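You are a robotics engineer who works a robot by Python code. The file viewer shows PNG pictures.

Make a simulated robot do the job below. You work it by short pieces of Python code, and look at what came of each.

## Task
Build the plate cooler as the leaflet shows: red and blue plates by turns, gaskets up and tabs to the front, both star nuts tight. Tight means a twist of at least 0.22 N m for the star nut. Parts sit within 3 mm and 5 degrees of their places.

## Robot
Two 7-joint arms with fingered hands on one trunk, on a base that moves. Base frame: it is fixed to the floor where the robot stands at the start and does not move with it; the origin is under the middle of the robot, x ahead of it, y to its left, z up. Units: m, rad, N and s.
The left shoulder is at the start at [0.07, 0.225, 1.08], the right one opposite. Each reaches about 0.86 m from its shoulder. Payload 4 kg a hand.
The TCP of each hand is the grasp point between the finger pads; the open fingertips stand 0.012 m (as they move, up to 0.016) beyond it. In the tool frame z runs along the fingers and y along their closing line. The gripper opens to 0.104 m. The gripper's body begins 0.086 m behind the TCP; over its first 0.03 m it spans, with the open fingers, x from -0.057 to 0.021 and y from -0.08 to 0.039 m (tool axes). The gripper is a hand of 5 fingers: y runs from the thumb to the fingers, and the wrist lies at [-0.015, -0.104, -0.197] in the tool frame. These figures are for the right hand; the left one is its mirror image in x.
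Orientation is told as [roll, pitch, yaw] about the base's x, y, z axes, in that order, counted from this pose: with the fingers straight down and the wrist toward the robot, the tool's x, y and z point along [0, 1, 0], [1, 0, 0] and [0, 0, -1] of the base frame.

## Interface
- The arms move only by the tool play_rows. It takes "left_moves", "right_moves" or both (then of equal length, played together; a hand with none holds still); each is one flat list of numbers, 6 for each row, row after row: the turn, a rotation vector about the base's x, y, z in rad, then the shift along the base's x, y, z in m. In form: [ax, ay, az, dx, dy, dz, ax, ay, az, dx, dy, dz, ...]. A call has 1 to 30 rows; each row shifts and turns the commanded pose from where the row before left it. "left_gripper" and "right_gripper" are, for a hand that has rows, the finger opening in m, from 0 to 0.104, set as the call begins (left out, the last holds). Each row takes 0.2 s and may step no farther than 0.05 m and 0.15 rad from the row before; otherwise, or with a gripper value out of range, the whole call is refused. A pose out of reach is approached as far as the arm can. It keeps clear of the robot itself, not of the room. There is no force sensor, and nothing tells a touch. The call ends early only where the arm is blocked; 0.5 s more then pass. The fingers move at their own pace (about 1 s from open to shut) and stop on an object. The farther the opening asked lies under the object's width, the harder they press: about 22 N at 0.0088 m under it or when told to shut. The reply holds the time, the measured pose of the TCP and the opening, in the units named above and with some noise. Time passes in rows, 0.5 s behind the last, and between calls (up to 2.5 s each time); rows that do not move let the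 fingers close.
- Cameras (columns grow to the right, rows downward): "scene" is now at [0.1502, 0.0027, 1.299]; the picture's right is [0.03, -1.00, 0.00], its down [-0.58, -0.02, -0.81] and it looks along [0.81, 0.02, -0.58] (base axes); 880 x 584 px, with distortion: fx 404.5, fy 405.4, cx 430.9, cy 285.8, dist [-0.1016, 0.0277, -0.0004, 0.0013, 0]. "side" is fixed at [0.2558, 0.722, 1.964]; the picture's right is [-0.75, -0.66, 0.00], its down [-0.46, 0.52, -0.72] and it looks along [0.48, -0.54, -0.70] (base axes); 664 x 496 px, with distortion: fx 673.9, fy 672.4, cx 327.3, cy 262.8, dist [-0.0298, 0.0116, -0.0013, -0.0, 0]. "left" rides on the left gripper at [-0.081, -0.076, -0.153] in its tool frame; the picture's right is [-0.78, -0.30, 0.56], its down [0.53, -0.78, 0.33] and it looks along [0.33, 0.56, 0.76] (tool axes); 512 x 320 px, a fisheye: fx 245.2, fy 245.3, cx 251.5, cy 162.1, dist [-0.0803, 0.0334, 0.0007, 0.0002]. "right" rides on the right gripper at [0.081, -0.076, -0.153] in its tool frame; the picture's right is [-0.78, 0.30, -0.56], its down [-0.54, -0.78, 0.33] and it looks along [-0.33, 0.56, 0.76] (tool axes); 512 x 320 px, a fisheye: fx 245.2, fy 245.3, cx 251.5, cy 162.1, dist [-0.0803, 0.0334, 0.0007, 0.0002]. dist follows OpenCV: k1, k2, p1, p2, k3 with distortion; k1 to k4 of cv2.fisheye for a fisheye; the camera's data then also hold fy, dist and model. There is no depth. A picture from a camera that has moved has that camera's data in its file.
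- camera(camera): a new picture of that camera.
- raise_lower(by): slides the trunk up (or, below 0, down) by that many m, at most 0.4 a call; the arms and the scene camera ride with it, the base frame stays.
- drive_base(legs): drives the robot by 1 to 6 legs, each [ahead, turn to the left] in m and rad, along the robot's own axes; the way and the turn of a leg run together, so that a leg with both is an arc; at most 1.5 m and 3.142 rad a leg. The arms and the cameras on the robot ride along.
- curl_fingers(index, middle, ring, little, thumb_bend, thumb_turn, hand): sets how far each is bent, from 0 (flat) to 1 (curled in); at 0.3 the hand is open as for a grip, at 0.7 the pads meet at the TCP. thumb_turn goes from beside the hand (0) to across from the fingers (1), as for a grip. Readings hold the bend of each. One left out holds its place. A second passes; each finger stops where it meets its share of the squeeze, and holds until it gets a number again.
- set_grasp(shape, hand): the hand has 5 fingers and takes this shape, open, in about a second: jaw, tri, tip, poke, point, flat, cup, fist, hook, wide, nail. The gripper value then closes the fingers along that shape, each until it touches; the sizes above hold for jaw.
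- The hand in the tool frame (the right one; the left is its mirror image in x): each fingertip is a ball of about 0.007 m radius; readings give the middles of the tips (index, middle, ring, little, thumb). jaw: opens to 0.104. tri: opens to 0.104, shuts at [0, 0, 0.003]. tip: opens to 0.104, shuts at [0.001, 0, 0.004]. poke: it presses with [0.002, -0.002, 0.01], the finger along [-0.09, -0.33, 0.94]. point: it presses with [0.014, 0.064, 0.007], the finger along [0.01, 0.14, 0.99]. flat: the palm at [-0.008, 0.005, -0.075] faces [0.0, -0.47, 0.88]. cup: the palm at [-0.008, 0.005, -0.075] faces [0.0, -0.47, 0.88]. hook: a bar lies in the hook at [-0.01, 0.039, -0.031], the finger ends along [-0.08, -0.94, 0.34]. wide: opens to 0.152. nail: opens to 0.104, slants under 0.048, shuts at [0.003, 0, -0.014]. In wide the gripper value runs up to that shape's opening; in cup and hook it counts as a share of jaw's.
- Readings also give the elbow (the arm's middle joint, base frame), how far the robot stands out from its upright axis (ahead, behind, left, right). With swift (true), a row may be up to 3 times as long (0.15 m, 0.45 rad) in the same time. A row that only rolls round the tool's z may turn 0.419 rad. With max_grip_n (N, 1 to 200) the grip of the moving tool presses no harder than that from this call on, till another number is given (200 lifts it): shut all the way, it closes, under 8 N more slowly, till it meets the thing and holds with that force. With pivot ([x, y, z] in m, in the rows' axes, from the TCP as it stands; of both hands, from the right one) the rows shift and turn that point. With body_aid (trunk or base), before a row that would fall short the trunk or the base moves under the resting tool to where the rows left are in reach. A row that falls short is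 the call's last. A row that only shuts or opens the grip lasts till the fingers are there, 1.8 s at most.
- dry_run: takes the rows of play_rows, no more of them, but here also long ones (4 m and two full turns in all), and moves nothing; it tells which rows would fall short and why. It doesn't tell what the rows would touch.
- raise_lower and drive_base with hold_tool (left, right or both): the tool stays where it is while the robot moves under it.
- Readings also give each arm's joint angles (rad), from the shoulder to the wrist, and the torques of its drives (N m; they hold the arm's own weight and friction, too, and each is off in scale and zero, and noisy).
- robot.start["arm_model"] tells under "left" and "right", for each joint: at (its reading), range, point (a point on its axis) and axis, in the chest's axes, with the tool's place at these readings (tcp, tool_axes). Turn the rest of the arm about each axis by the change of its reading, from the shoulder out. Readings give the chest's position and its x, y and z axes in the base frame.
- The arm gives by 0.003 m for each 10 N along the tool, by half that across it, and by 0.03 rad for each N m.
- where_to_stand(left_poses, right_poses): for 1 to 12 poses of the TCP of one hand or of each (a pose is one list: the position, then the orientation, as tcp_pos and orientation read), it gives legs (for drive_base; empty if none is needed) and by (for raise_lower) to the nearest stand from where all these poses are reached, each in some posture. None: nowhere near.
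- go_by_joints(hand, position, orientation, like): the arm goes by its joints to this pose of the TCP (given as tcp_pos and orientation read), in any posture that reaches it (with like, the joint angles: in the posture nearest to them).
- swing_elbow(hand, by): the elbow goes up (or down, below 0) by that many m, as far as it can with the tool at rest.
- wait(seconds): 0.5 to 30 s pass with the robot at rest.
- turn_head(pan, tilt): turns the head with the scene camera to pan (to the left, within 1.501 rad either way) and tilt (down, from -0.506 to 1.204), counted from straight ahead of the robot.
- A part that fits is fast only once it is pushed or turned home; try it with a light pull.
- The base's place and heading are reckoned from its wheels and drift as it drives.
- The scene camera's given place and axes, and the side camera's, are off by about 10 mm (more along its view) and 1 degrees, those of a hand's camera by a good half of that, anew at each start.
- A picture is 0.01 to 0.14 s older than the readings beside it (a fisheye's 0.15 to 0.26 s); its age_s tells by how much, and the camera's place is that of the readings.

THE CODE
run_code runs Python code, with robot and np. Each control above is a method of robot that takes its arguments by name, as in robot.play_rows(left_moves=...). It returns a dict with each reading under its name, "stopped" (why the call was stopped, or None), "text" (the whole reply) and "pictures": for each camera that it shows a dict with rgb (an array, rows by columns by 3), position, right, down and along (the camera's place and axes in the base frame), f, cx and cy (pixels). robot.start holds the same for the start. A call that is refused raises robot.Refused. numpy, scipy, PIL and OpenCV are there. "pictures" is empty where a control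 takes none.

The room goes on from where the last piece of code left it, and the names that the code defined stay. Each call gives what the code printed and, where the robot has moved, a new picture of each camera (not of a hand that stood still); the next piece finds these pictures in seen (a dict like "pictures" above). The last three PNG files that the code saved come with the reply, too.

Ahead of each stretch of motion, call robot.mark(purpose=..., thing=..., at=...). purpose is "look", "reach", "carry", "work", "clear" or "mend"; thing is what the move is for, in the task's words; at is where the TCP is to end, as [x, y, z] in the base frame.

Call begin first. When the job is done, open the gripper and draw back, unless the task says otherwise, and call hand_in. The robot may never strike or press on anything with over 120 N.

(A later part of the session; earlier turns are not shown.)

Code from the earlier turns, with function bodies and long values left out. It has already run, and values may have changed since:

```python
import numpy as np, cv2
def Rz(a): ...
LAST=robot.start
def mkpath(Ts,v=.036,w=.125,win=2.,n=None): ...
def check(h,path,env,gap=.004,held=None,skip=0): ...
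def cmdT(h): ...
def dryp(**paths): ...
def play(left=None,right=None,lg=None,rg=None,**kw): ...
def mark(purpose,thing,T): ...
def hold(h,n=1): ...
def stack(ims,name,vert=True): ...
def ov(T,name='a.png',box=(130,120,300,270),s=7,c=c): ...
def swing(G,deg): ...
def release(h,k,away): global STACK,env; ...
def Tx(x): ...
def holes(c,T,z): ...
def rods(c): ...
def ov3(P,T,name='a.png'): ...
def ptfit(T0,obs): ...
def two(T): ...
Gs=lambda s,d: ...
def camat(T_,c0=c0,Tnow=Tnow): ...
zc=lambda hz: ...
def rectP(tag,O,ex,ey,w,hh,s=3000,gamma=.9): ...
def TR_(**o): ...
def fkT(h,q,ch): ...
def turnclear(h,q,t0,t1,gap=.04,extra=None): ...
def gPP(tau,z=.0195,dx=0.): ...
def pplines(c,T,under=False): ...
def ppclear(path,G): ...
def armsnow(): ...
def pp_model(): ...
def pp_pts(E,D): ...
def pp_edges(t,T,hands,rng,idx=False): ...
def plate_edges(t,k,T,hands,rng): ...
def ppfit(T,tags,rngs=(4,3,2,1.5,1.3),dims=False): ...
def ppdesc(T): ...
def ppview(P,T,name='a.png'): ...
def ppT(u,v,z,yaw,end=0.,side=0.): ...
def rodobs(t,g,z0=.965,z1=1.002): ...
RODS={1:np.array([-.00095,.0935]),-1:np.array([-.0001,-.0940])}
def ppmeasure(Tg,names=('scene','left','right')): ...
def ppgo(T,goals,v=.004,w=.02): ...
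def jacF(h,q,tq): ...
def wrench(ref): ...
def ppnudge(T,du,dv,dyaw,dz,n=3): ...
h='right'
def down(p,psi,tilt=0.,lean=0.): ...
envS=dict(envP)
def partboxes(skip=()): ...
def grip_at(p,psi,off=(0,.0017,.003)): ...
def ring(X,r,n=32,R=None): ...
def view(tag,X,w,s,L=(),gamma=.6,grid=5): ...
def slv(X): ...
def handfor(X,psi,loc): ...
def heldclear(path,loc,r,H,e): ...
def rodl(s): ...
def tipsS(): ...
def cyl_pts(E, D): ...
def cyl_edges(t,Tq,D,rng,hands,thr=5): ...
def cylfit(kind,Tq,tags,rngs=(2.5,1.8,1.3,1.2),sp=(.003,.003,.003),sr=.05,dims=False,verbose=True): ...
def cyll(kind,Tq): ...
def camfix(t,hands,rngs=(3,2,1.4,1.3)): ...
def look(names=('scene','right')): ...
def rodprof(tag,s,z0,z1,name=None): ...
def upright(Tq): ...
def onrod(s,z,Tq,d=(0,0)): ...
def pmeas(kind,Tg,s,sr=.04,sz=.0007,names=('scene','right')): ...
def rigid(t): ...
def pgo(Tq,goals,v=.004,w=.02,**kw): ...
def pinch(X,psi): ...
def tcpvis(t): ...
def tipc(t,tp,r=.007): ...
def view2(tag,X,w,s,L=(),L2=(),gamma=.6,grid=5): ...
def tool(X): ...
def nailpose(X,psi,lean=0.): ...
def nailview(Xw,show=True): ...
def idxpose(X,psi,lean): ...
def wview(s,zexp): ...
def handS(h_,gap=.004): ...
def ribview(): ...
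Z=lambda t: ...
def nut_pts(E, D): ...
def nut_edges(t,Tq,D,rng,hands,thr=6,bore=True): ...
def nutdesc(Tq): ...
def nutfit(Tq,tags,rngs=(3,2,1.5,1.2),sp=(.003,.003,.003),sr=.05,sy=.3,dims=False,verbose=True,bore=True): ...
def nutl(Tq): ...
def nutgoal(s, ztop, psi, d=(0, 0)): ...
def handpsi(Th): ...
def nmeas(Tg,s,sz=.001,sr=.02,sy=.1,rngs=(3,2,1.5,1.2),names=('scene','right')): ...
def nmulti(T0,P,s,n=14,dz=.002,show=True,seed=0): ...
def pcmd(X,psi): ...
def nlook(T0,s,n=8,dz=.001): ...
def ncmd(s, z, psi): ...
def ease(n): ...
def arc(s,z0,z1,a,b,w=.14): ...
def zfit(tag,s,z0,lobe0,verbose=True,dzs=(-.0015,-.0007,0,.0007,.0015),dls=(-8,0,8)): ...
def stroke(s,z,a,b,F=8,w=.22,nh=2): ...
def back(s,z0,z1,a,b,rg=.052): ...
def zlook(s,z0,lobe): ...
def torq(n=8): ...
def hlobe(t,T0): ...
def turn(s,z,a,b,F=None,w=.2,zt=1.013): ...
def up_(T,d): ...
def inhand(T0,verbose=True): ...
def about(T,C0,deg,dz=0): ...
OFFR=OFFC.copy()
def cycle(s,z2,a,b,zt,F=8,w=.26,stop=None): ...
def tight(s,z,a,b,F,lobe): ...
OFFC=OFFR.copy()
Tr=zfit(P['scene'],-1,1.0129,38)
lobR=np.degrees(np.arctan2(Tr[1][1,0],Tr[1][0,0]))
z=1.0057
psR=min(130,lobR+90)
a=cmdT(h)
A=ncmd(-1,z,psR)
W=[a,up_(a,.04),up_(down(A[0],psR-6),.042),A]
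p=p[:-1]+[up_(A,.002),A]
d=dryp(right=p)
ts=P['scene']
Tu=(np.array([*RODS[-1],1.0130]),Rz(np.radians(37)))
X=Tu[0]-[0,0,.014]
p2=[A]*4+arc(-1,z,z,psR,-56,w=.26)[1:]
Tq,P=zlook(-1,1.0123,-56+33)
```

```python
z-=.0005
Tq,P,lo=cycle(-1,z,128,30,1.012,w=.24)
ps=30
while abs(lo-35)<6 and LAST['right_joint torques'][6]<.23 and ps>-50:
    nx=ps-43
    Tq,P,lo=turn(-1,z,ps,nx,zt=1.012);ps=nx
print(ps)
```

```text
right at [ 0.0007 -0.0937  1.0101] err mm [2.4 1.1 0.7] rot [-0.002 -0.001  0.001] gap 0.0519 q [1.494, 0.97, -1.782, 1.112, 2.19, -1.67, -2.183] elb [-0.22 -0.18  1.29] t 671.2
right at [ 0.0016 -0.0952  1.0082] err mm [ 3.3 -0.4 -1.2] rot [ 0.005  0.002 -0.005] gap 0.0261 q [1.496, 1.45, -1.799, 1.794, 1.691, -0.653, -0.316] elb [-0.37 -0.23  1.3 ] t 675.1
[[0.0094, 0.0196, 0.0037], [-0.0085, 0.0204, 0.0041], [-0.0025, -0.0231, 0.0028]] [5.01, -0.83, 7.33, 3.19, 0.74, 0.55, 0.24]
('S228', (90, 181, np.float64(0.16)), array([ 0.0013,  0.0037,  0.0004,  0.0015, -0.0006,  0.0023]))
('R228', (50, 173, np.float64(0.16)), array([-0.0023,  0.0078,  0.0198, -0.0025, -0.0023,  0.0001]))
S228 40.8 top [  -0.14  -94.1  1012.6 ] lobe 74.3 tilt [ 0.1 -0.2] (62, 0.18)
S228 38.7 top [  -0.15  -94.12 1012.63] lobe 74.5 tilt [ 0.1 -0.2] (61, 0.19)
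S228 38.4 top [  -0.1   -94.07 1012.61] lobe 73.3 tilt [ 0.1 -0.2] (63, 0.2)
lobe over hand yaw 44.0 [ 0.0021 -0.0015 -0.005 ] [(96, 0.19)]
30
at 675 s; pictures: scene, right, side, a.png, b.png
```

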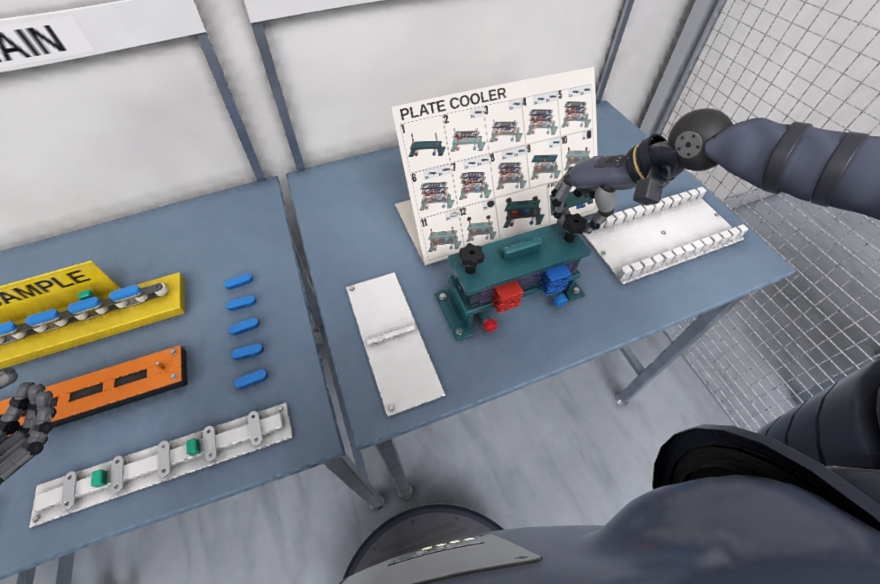

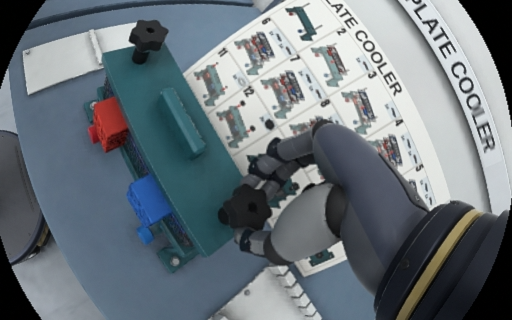

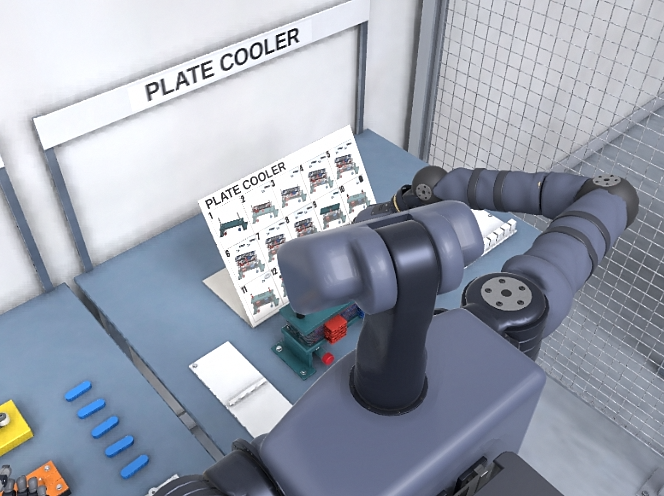

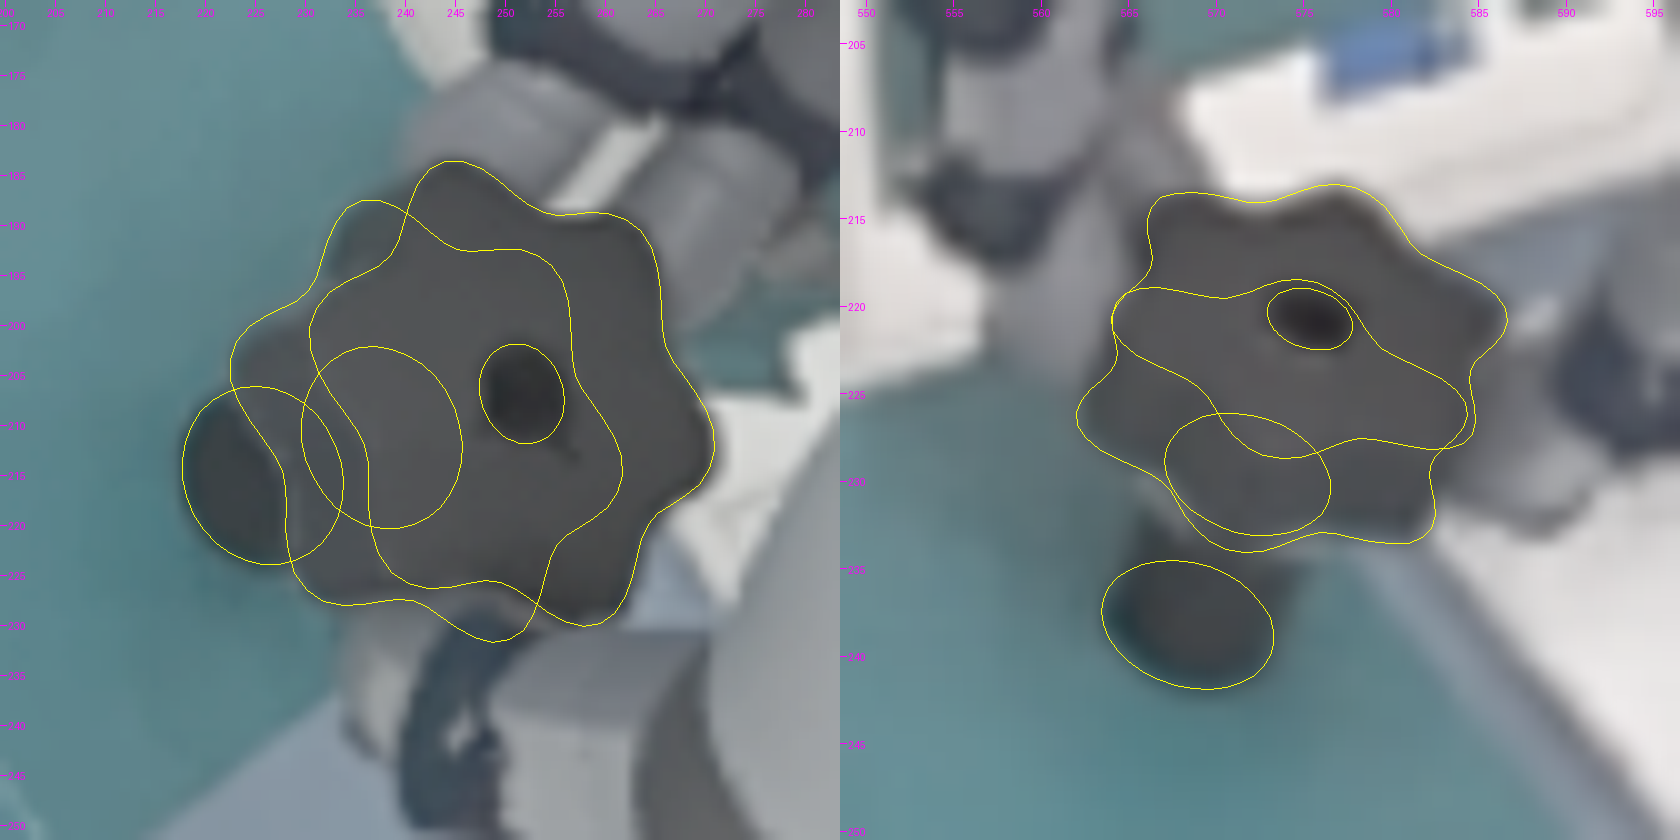

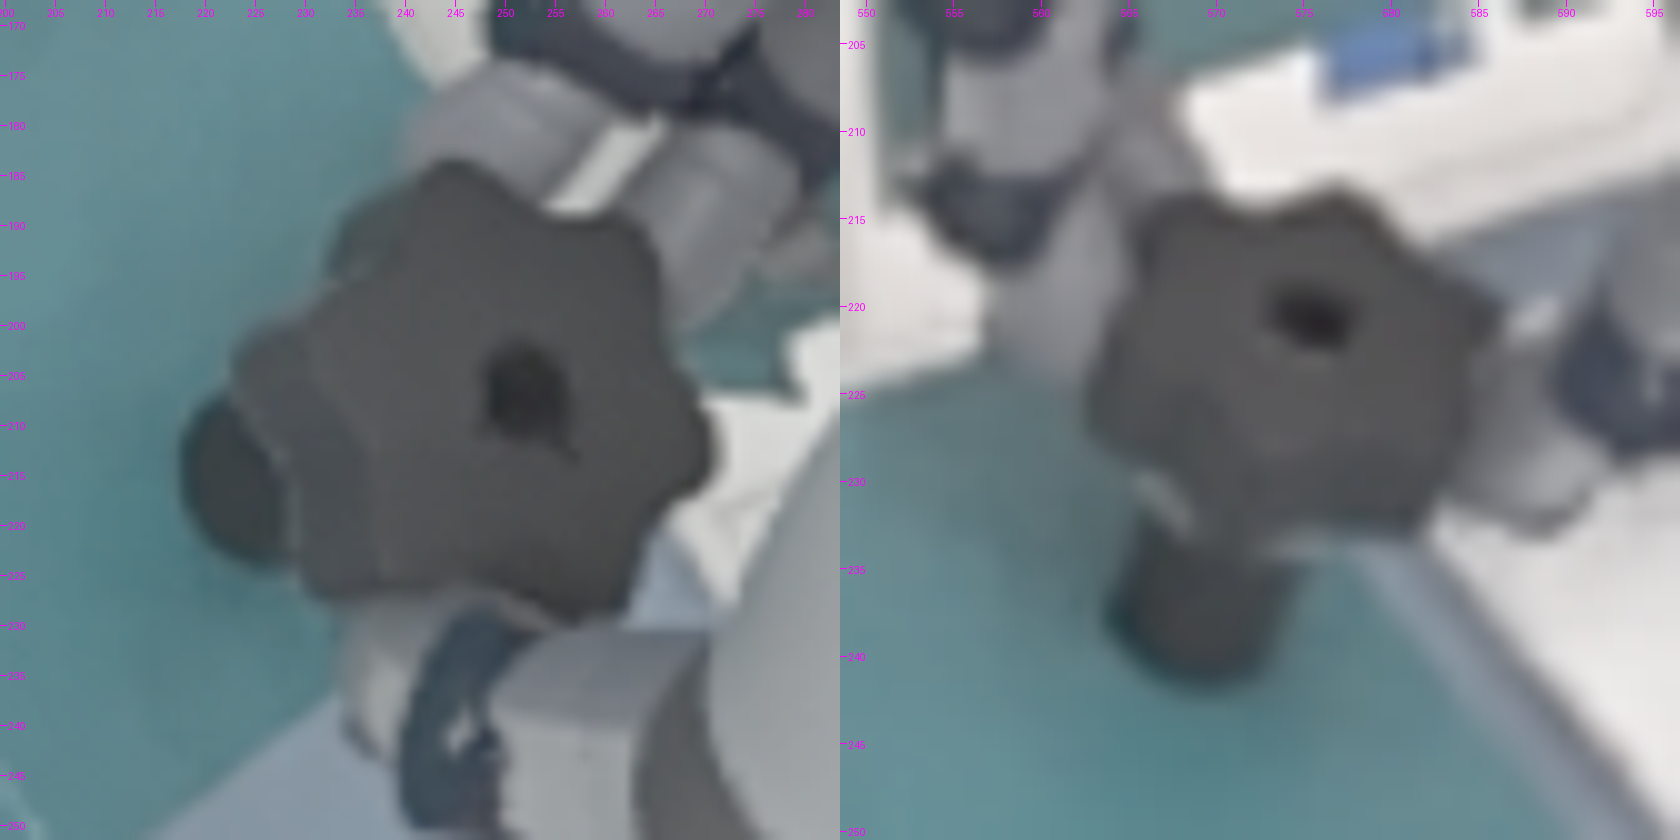

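```python
Tq,P,lo=tight(-1,z,30,8,200,58)
```

```text
right at [ 0.0007 -0.0966  1.0079] err mm [ 2.4 -1.8 -1.5] rot [ 0.008 -0.001 -0.004] gap 0.0228 q [1.499, 1.468, -1.829, 1.93, 1.15, -0.663, 0.487] elb [-0.38 -0.23  1.3 ] t 677.4
[[0.0078, 0.0187, 0.0038], [-0.0101, 0.018, 0.0026], [-0.0014, -0.0208, 0.0033]] [5.06, -2.26, 7.71, 3.76, 0.79, 1.06, 0.27]
('S229', (94, 181, np.float64(0.15)), array([ 0.0011,  0.0037, -0.0001,  0.002 , -0.0004,  0.0024]))
('R229', (50, 135, np.float64(0.09)), array([ 0.0032,  0.0046,  0.0016, -0.0007, -0.0002, -0.0005]))
S229 51.1 top [  -0.2   -94.58 1012.85] lobe 52.5 tilt [ 0.2 -4.5] (61, 0.11)
S229 51.1 top [  -0.2   -94.58 1012.82] lobe 52.6 tilt [ 0.2 -4.3] (61, 0.11)
S229 49.6 top [  -0.2   -94.57 1012.8 ] lobe 52.7 tilt [-0.1 -4.3] (61, 0.12)
lobe over hand yaw 42.9 [ 0.0018 -0.0005 -0.0036] [(95, 0.21)]
at 677 s; pictures: scene, right, side, a.png, b.png
```

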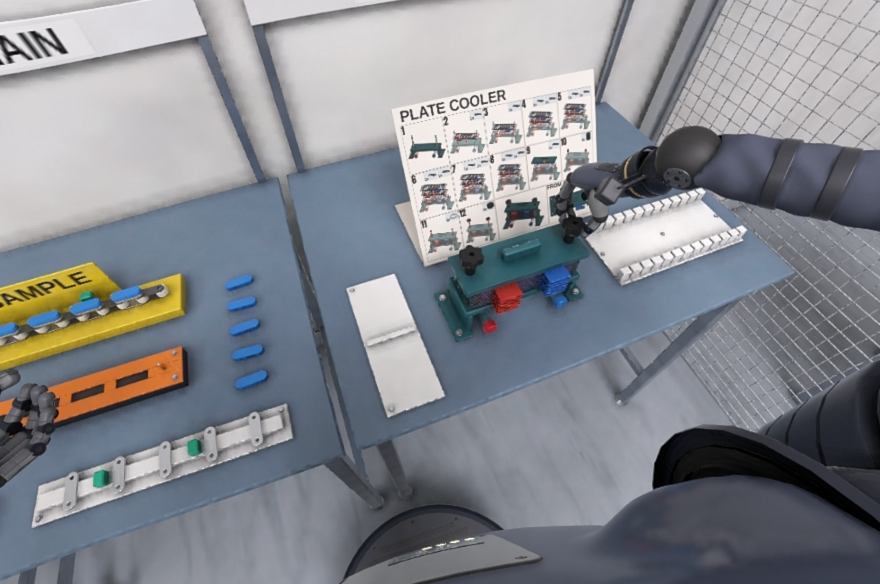

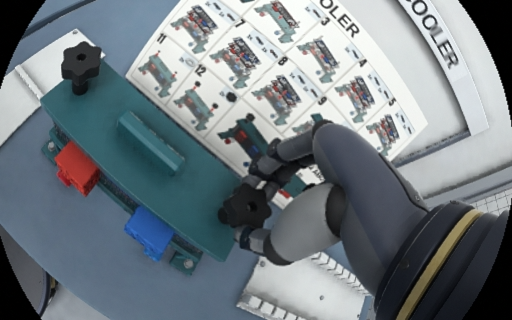

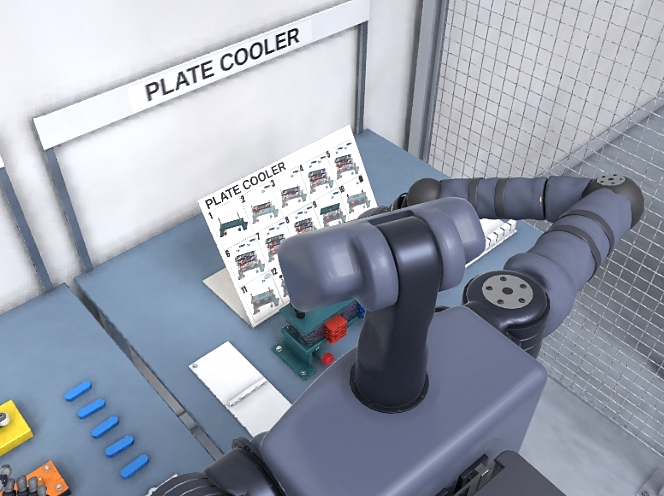

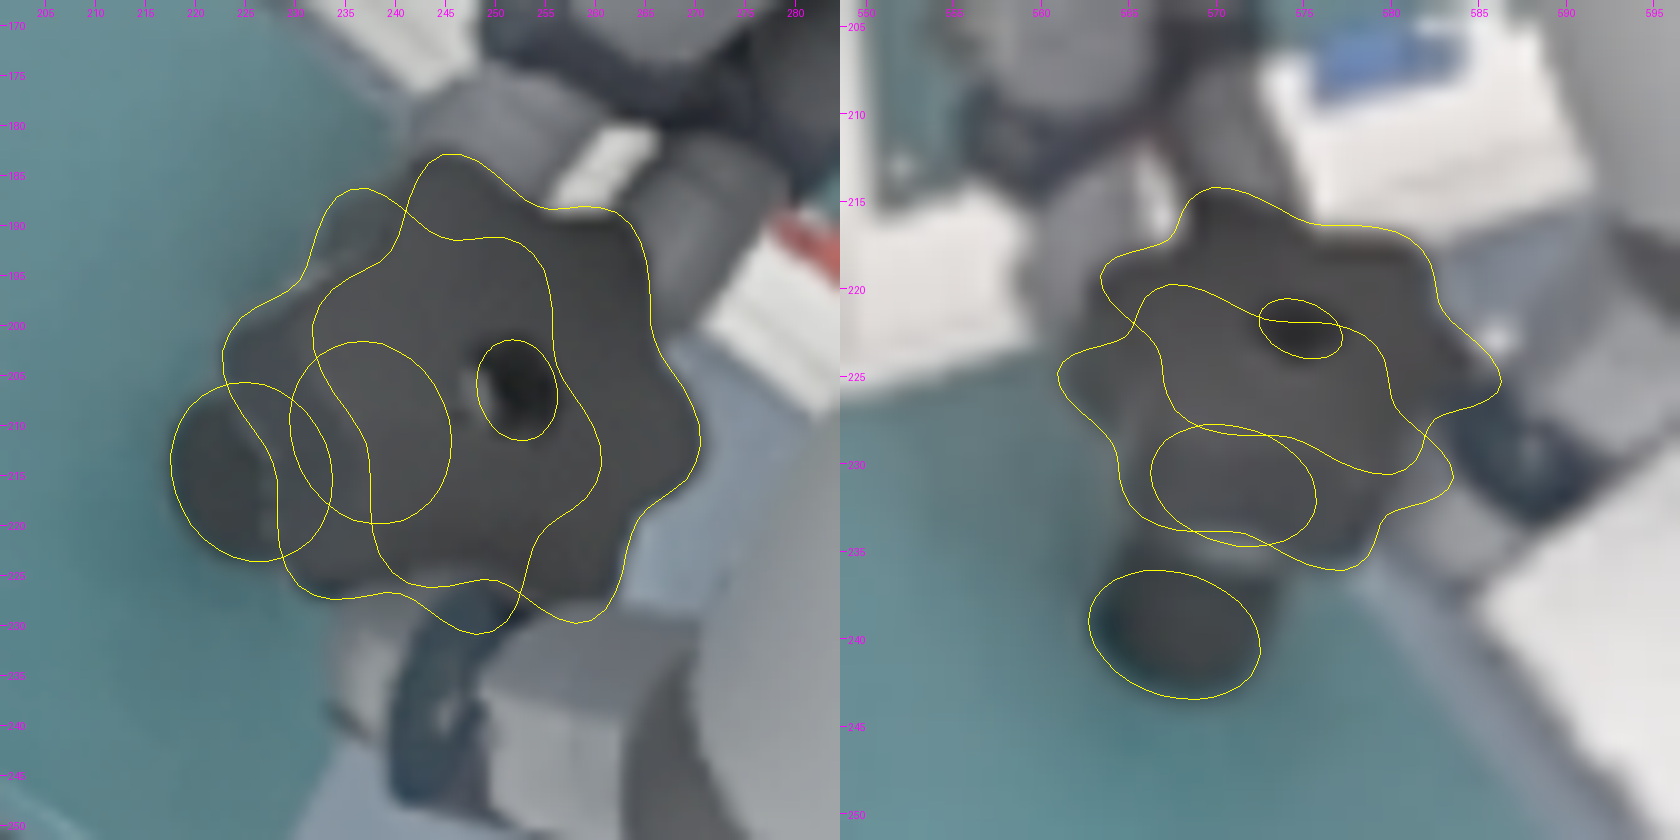

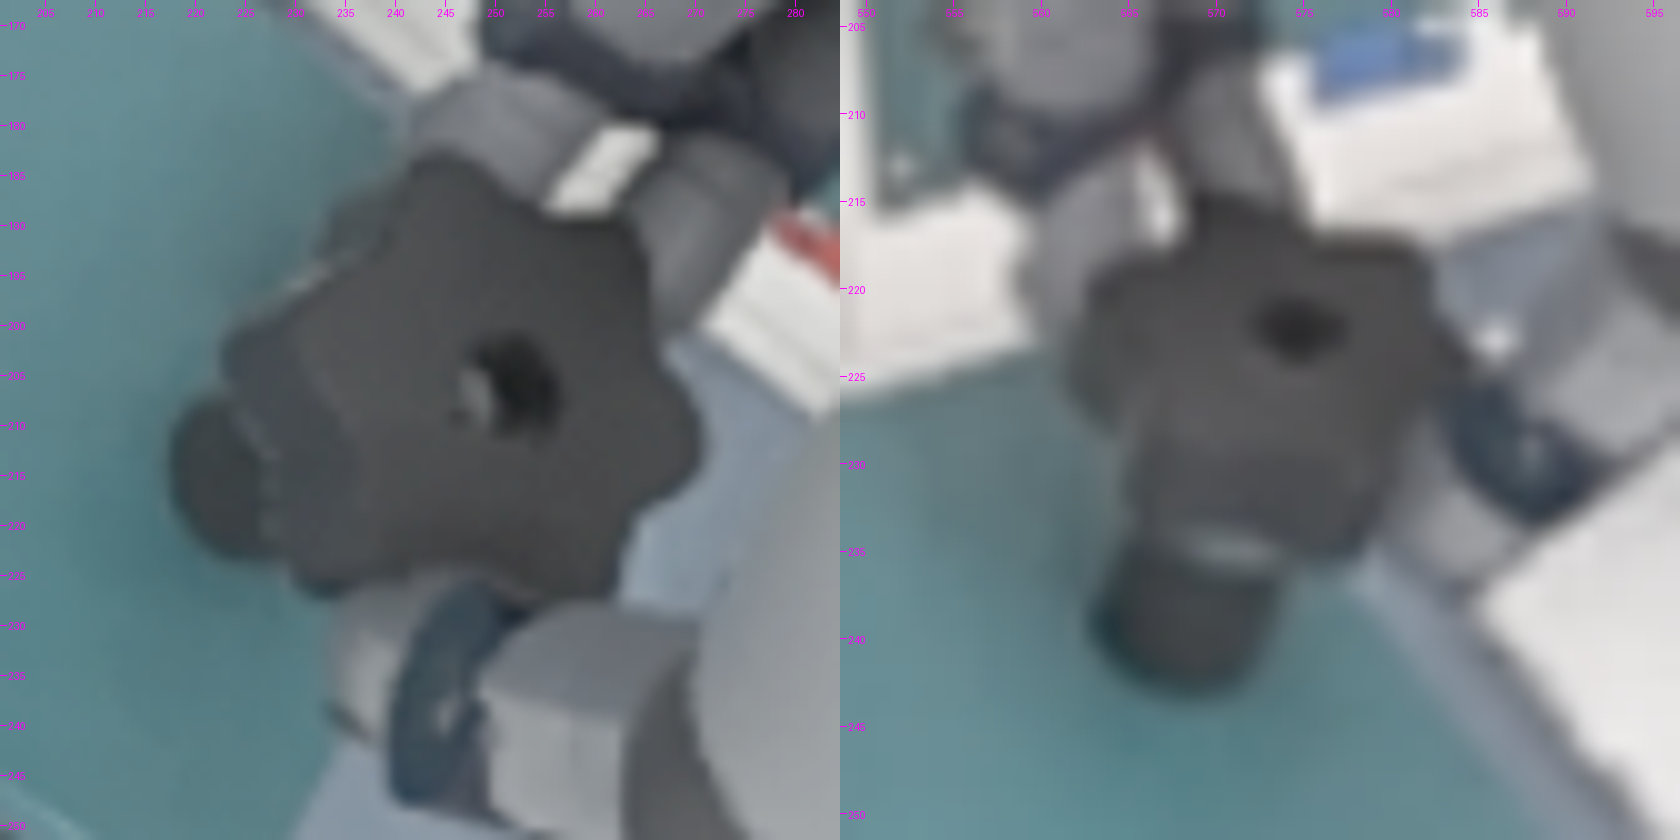

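```python
Tq,P,lo=tight(-1,z,8,-12,200,38)
```

```text
right at [ 0.0001 -0.0981  1.0092] err mm [ 1.8 -3.3 -0.2] rot [ 0.007 -0.    -0.006] gap 0.0222 q [1.459, 1.436, -1.792, 2.019, 0.824, -0.876, 1.079] elb [-0.36 -0.23  1.3 ] t 679.8
[[0.0098, 0.0192, 0.0042], [-0.0101, 0.018, 0.0026], [-0.0009, -0.022, 0.0026]] [4.73, -2.6, 7.83, 4.14, 0.29, 1.6, 0.28]
('S230', (96, 182, np.float64(0.11)), array([ 0.001 ,  0.0032, -0.0001,  0.0017, -0.0004,  0.0018]))
('R230', (48, 134, np.float64(0.09)), array([-0.0004,  0.0093,  0.011 ,  0.0004, -0.0001, -0.0011]))
S230 43.1 top [  -0.16  -94.07 1013.07] lobe 29.7 tilt [ 5.1 -0.7] (50, 0.1)
S230 42.7 top [  -0.15  -94.06 1013.08] lobe 29.4 tilt [ 5.  -0.4] (51, 0.11)
S230 42.7 top [  -0.17  -94.07 1013.  ] lobe 29.6 tilt [ 4.7 -0.6] (51, 0.11)
lobe over hand yaw 44.1 [ 0.0017  0.0005 -0.0026] [(98, 0.24)]
at 680 s; pictures: scene, right, side, a.png, b.png
```

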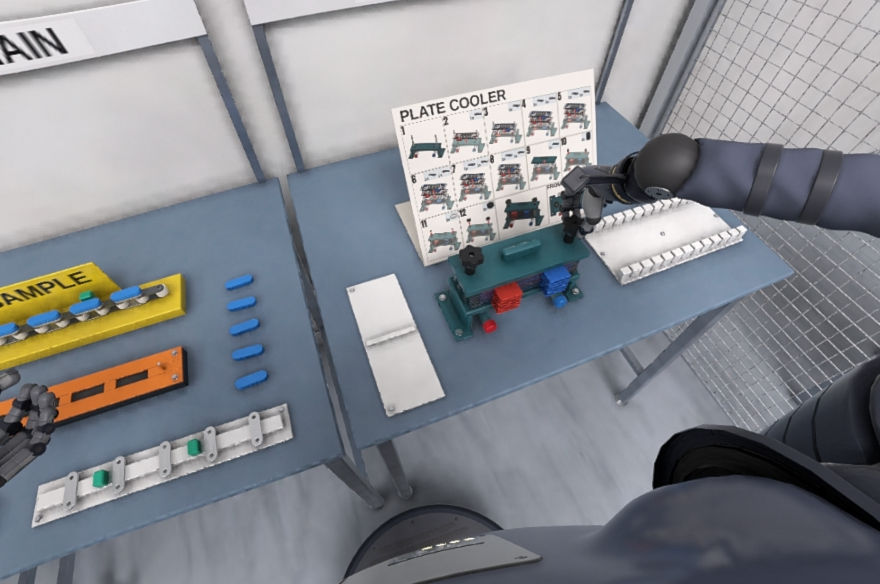

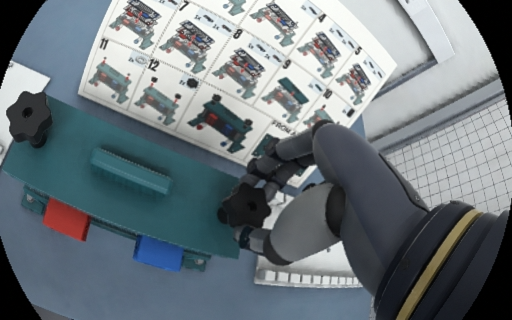

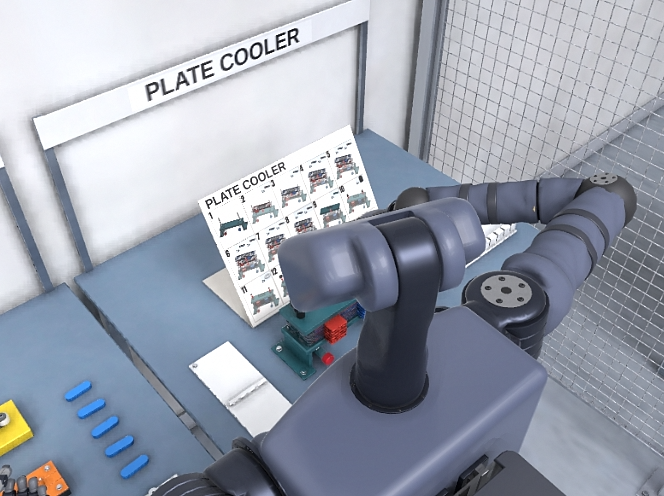

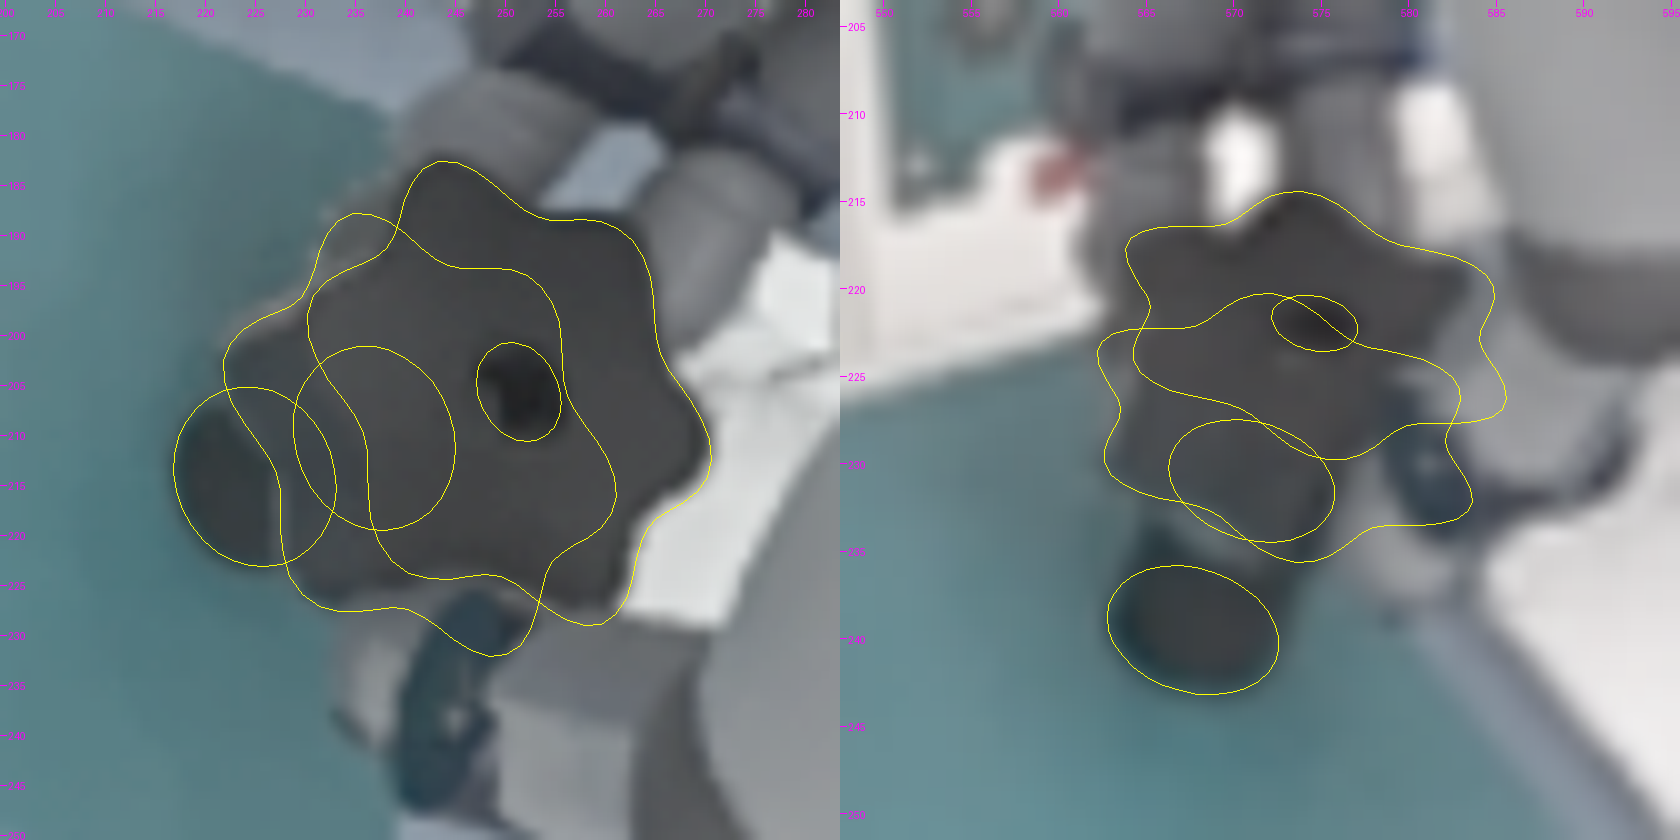

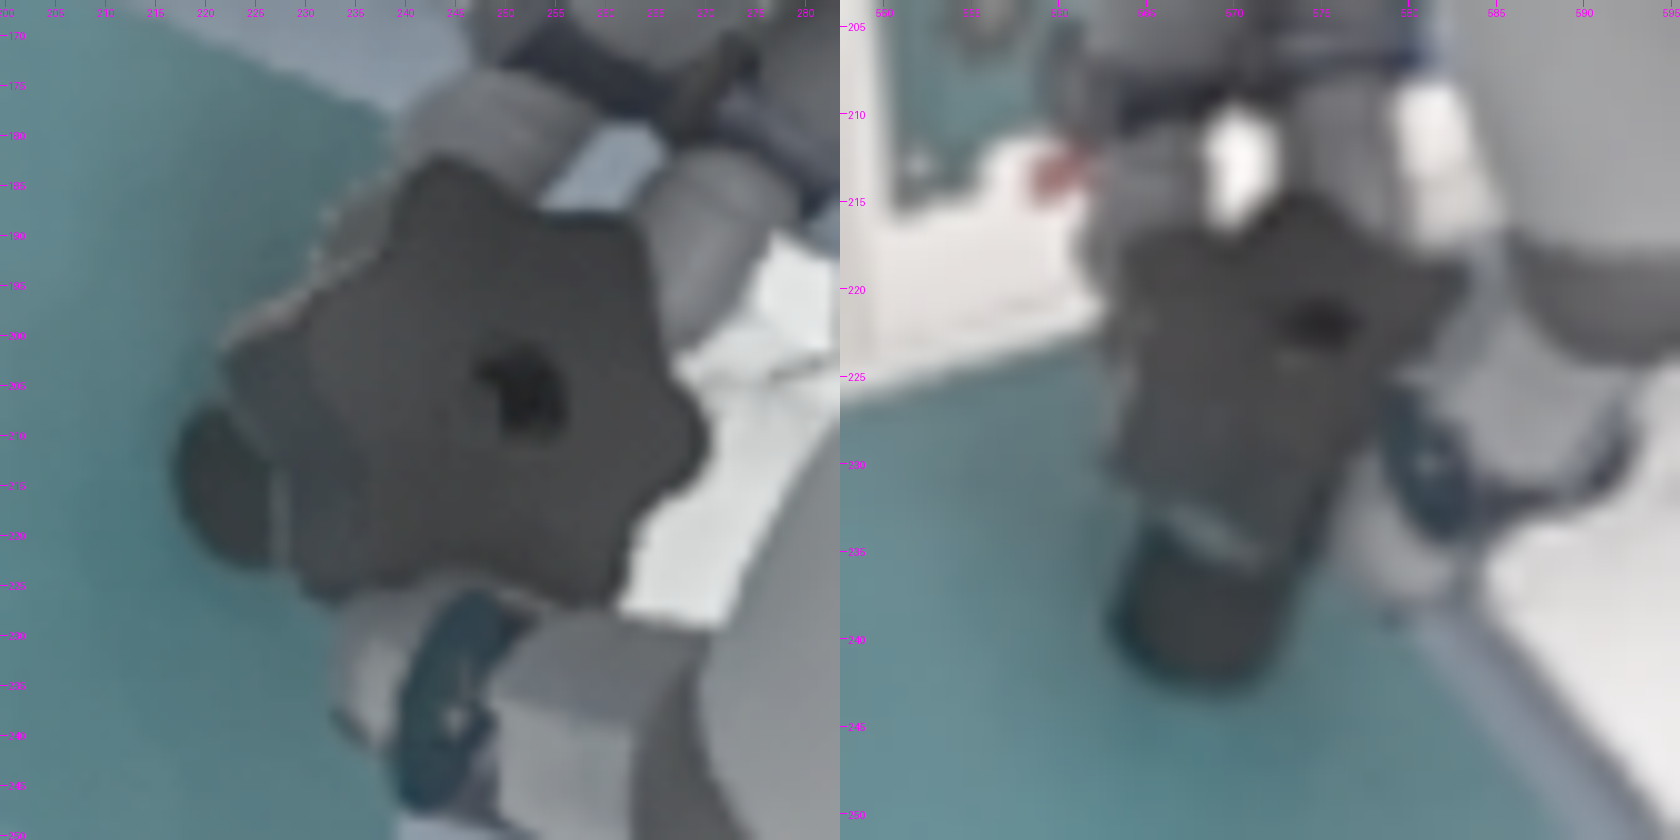

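```python
Tq,P,lo=tight(-1,z,-12,-32,200,18)
```

```text
right at [-0.0005 -0.0969  1.0074] err mm [ 1.2 -2.1 -2. ] rot [ 0.001  0.003 -0.002] gap 0.0224 q [1.534, 1.347, -1.869, 2.054, 0.731, -1.152, 1.496] elb [-0.34 -0.23  1.3 ] t 682.0
[[0.0079, 0.0202, 0.0041], [-0.0101, 0.018, 0.0026], [-0.0005, -0.0221, 0.0028]] [5.78, -3.82, 8.29, 3.8, 0.03, 1.66, 0.28]
('S231', (88, 178, np.float64(0.11)), array([ 0.0012,  0.004 ,  0.0002,  0.0017, -0.0005,  0.0024]))
('R231', (52, 121, np.float64(0.12)), array([ 0.0054,  0.0041,  0.0158, -0.0023, -0.0004,  0.0009]))
S231 23.6 top [  -0.17  -95.25 1012.06] lobe 10.2 tilt [ 0.1 -0.1] (29, 0.12)
S231 23.5 top [  -1.29  -94.08 1013.61] lobe 10.9 tilt [ 0. -0.] (28, 0.11)
S231 22.8 top [  -0.18  -95.08 1012.28] lobe 11.1 tilt [ 0.1 -0.1] (28, 0.12)
lobe over hand yaw 41.8 [ 0.0011  0.0006 -0.002 ] [(93, 0.23)]
at 682 s; pictures: scene, right, side, a.png, b.png
```

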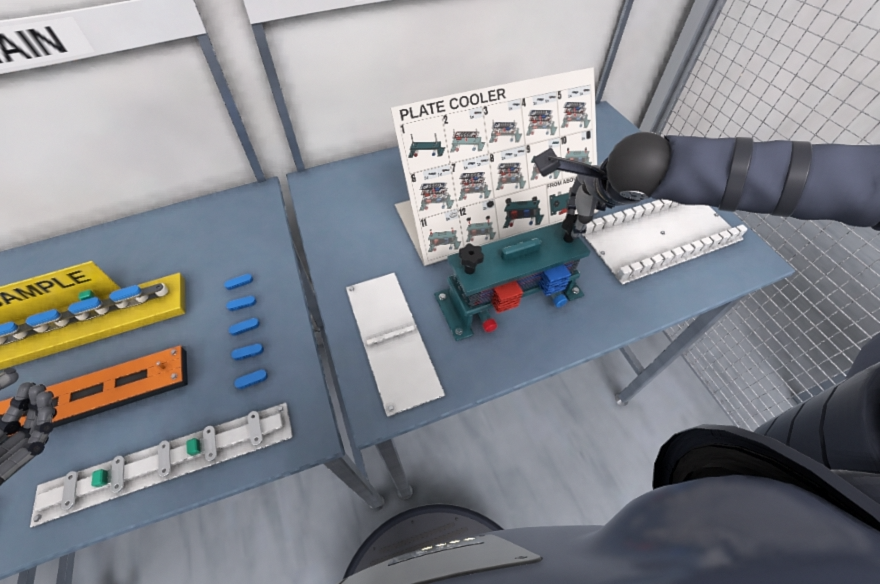

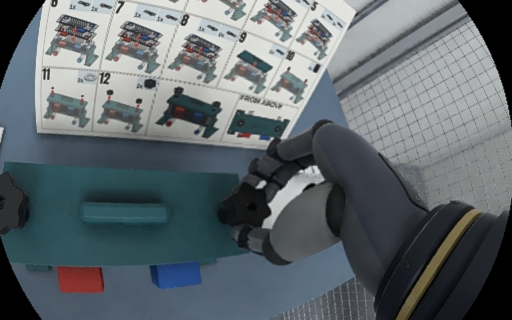

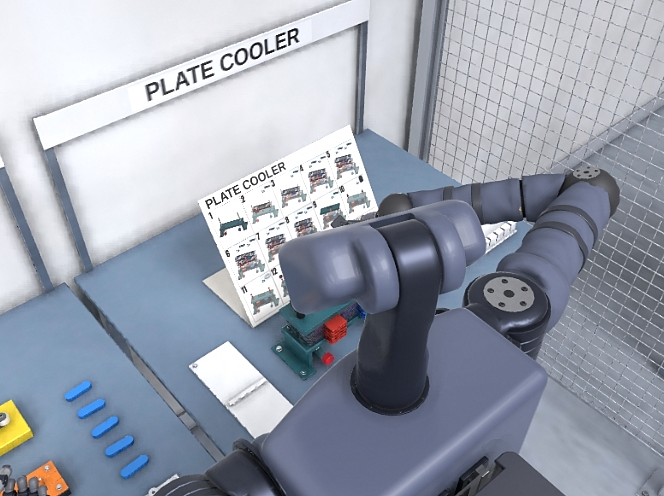

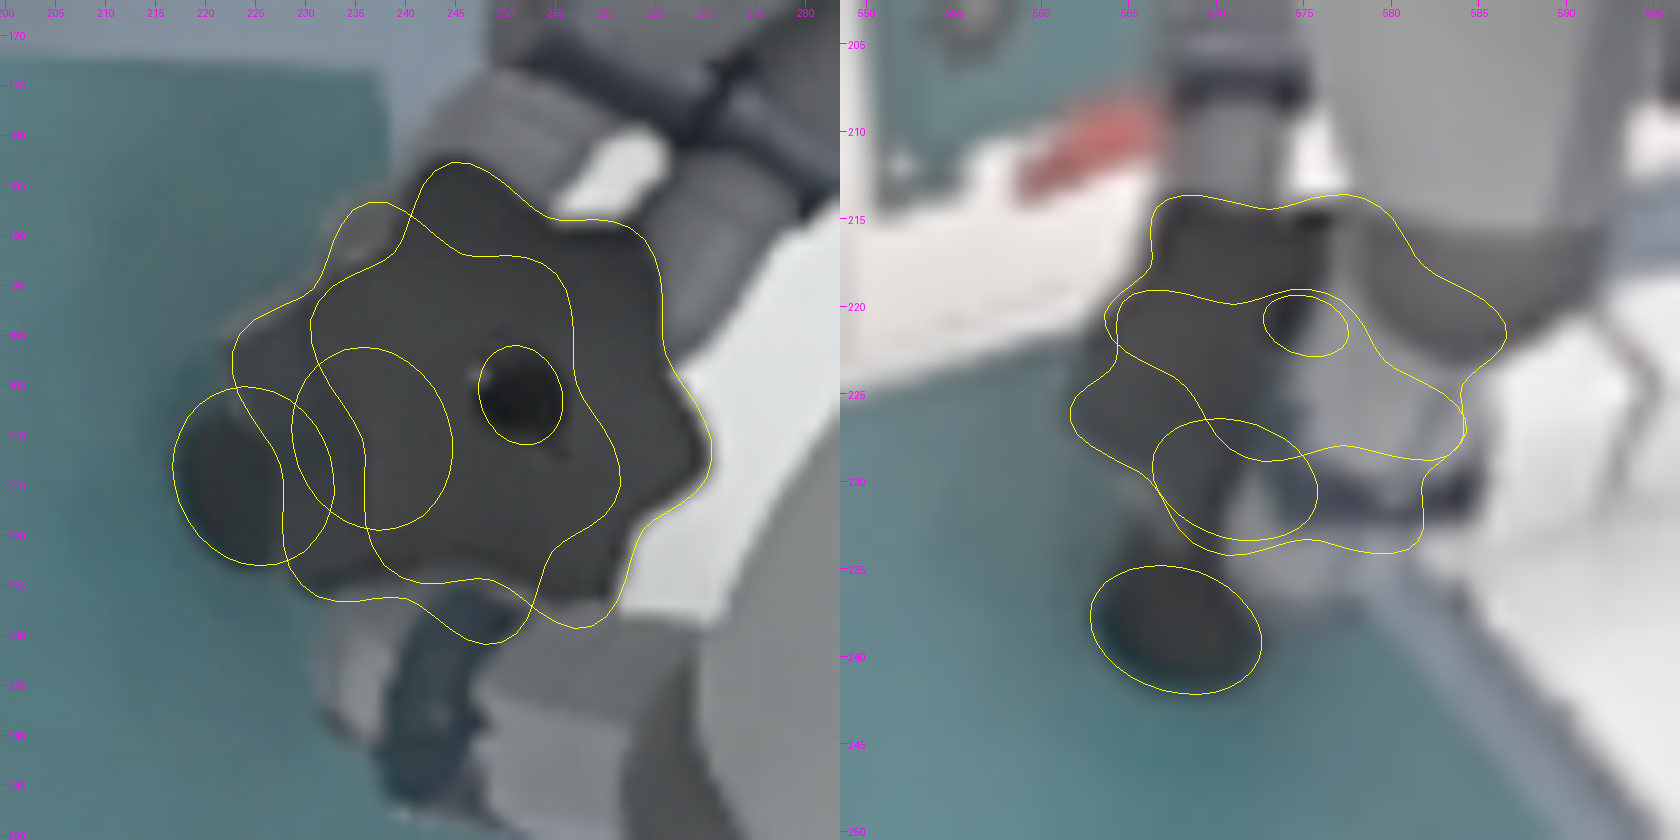

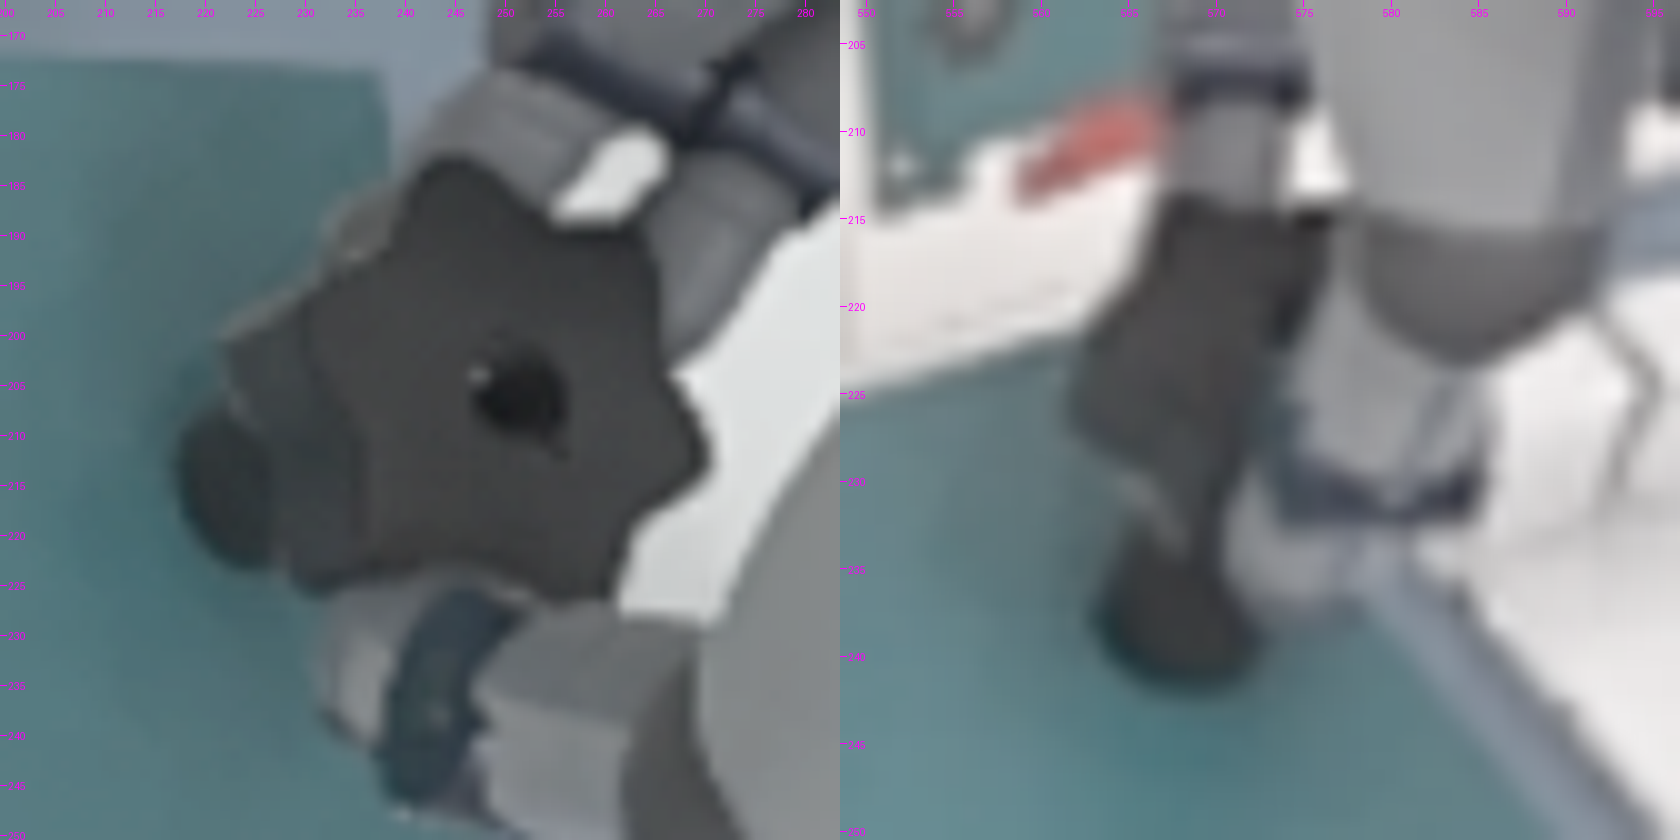

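```python
Tq,P,lo=tight(-1,z,-32,-55,200,-8)
```

```text
right at [-0.0016 -0.0972  1.0088] err mm [ 0.1 -2.4 -0.6] rot [ 0.003 -0.001 -0.   ] gap 0.022 q [1.497, 1.229, -1.819, 2.025, 0.766, -1.452, 1.874] elb [-0.3  -0.21  1.29] t 684.4
[[0.0094, 0.0199, 0.0038], [-0.0084, 0.0181, 0.0038], [-0.0009, -0.0211, 0.0021]] [6.7, -3.41, 9.07, 2.69, -0.35, 1.12, 0.31]
('S232', (86, 177, np.float64(0.18)), array([ 0.0016,  0.0037,  0.0003,  0.0016, -0.001 ,  0.0022]))
('R232', (40, 111, np.float64(0.19)), array([ 0.0048,  0.0109,  0.0156, -0.0008, -0.0005, -0.0001]))
S232 20.5 top [  -0.02  -93.95 1012.87] lobe -13.8 tilt [-0.  0.] (30, 0.17)
S232 19.8 top [  -0.07  -93.99 1012.88] lobe -13.7 tilt [-0.  0.] (29, 0.17)
S232 19.8 top [  -0.01  -93.95 1012.89] lobe -13.8 tilt [-0.  0.] (30, 0.18)
lobe over hand yaw 42.6 [ 0.0016  0.001  -0.0024] [(99, 0.21)]
at 684 s; pictures: scene, right, side, a.png, b.png
```

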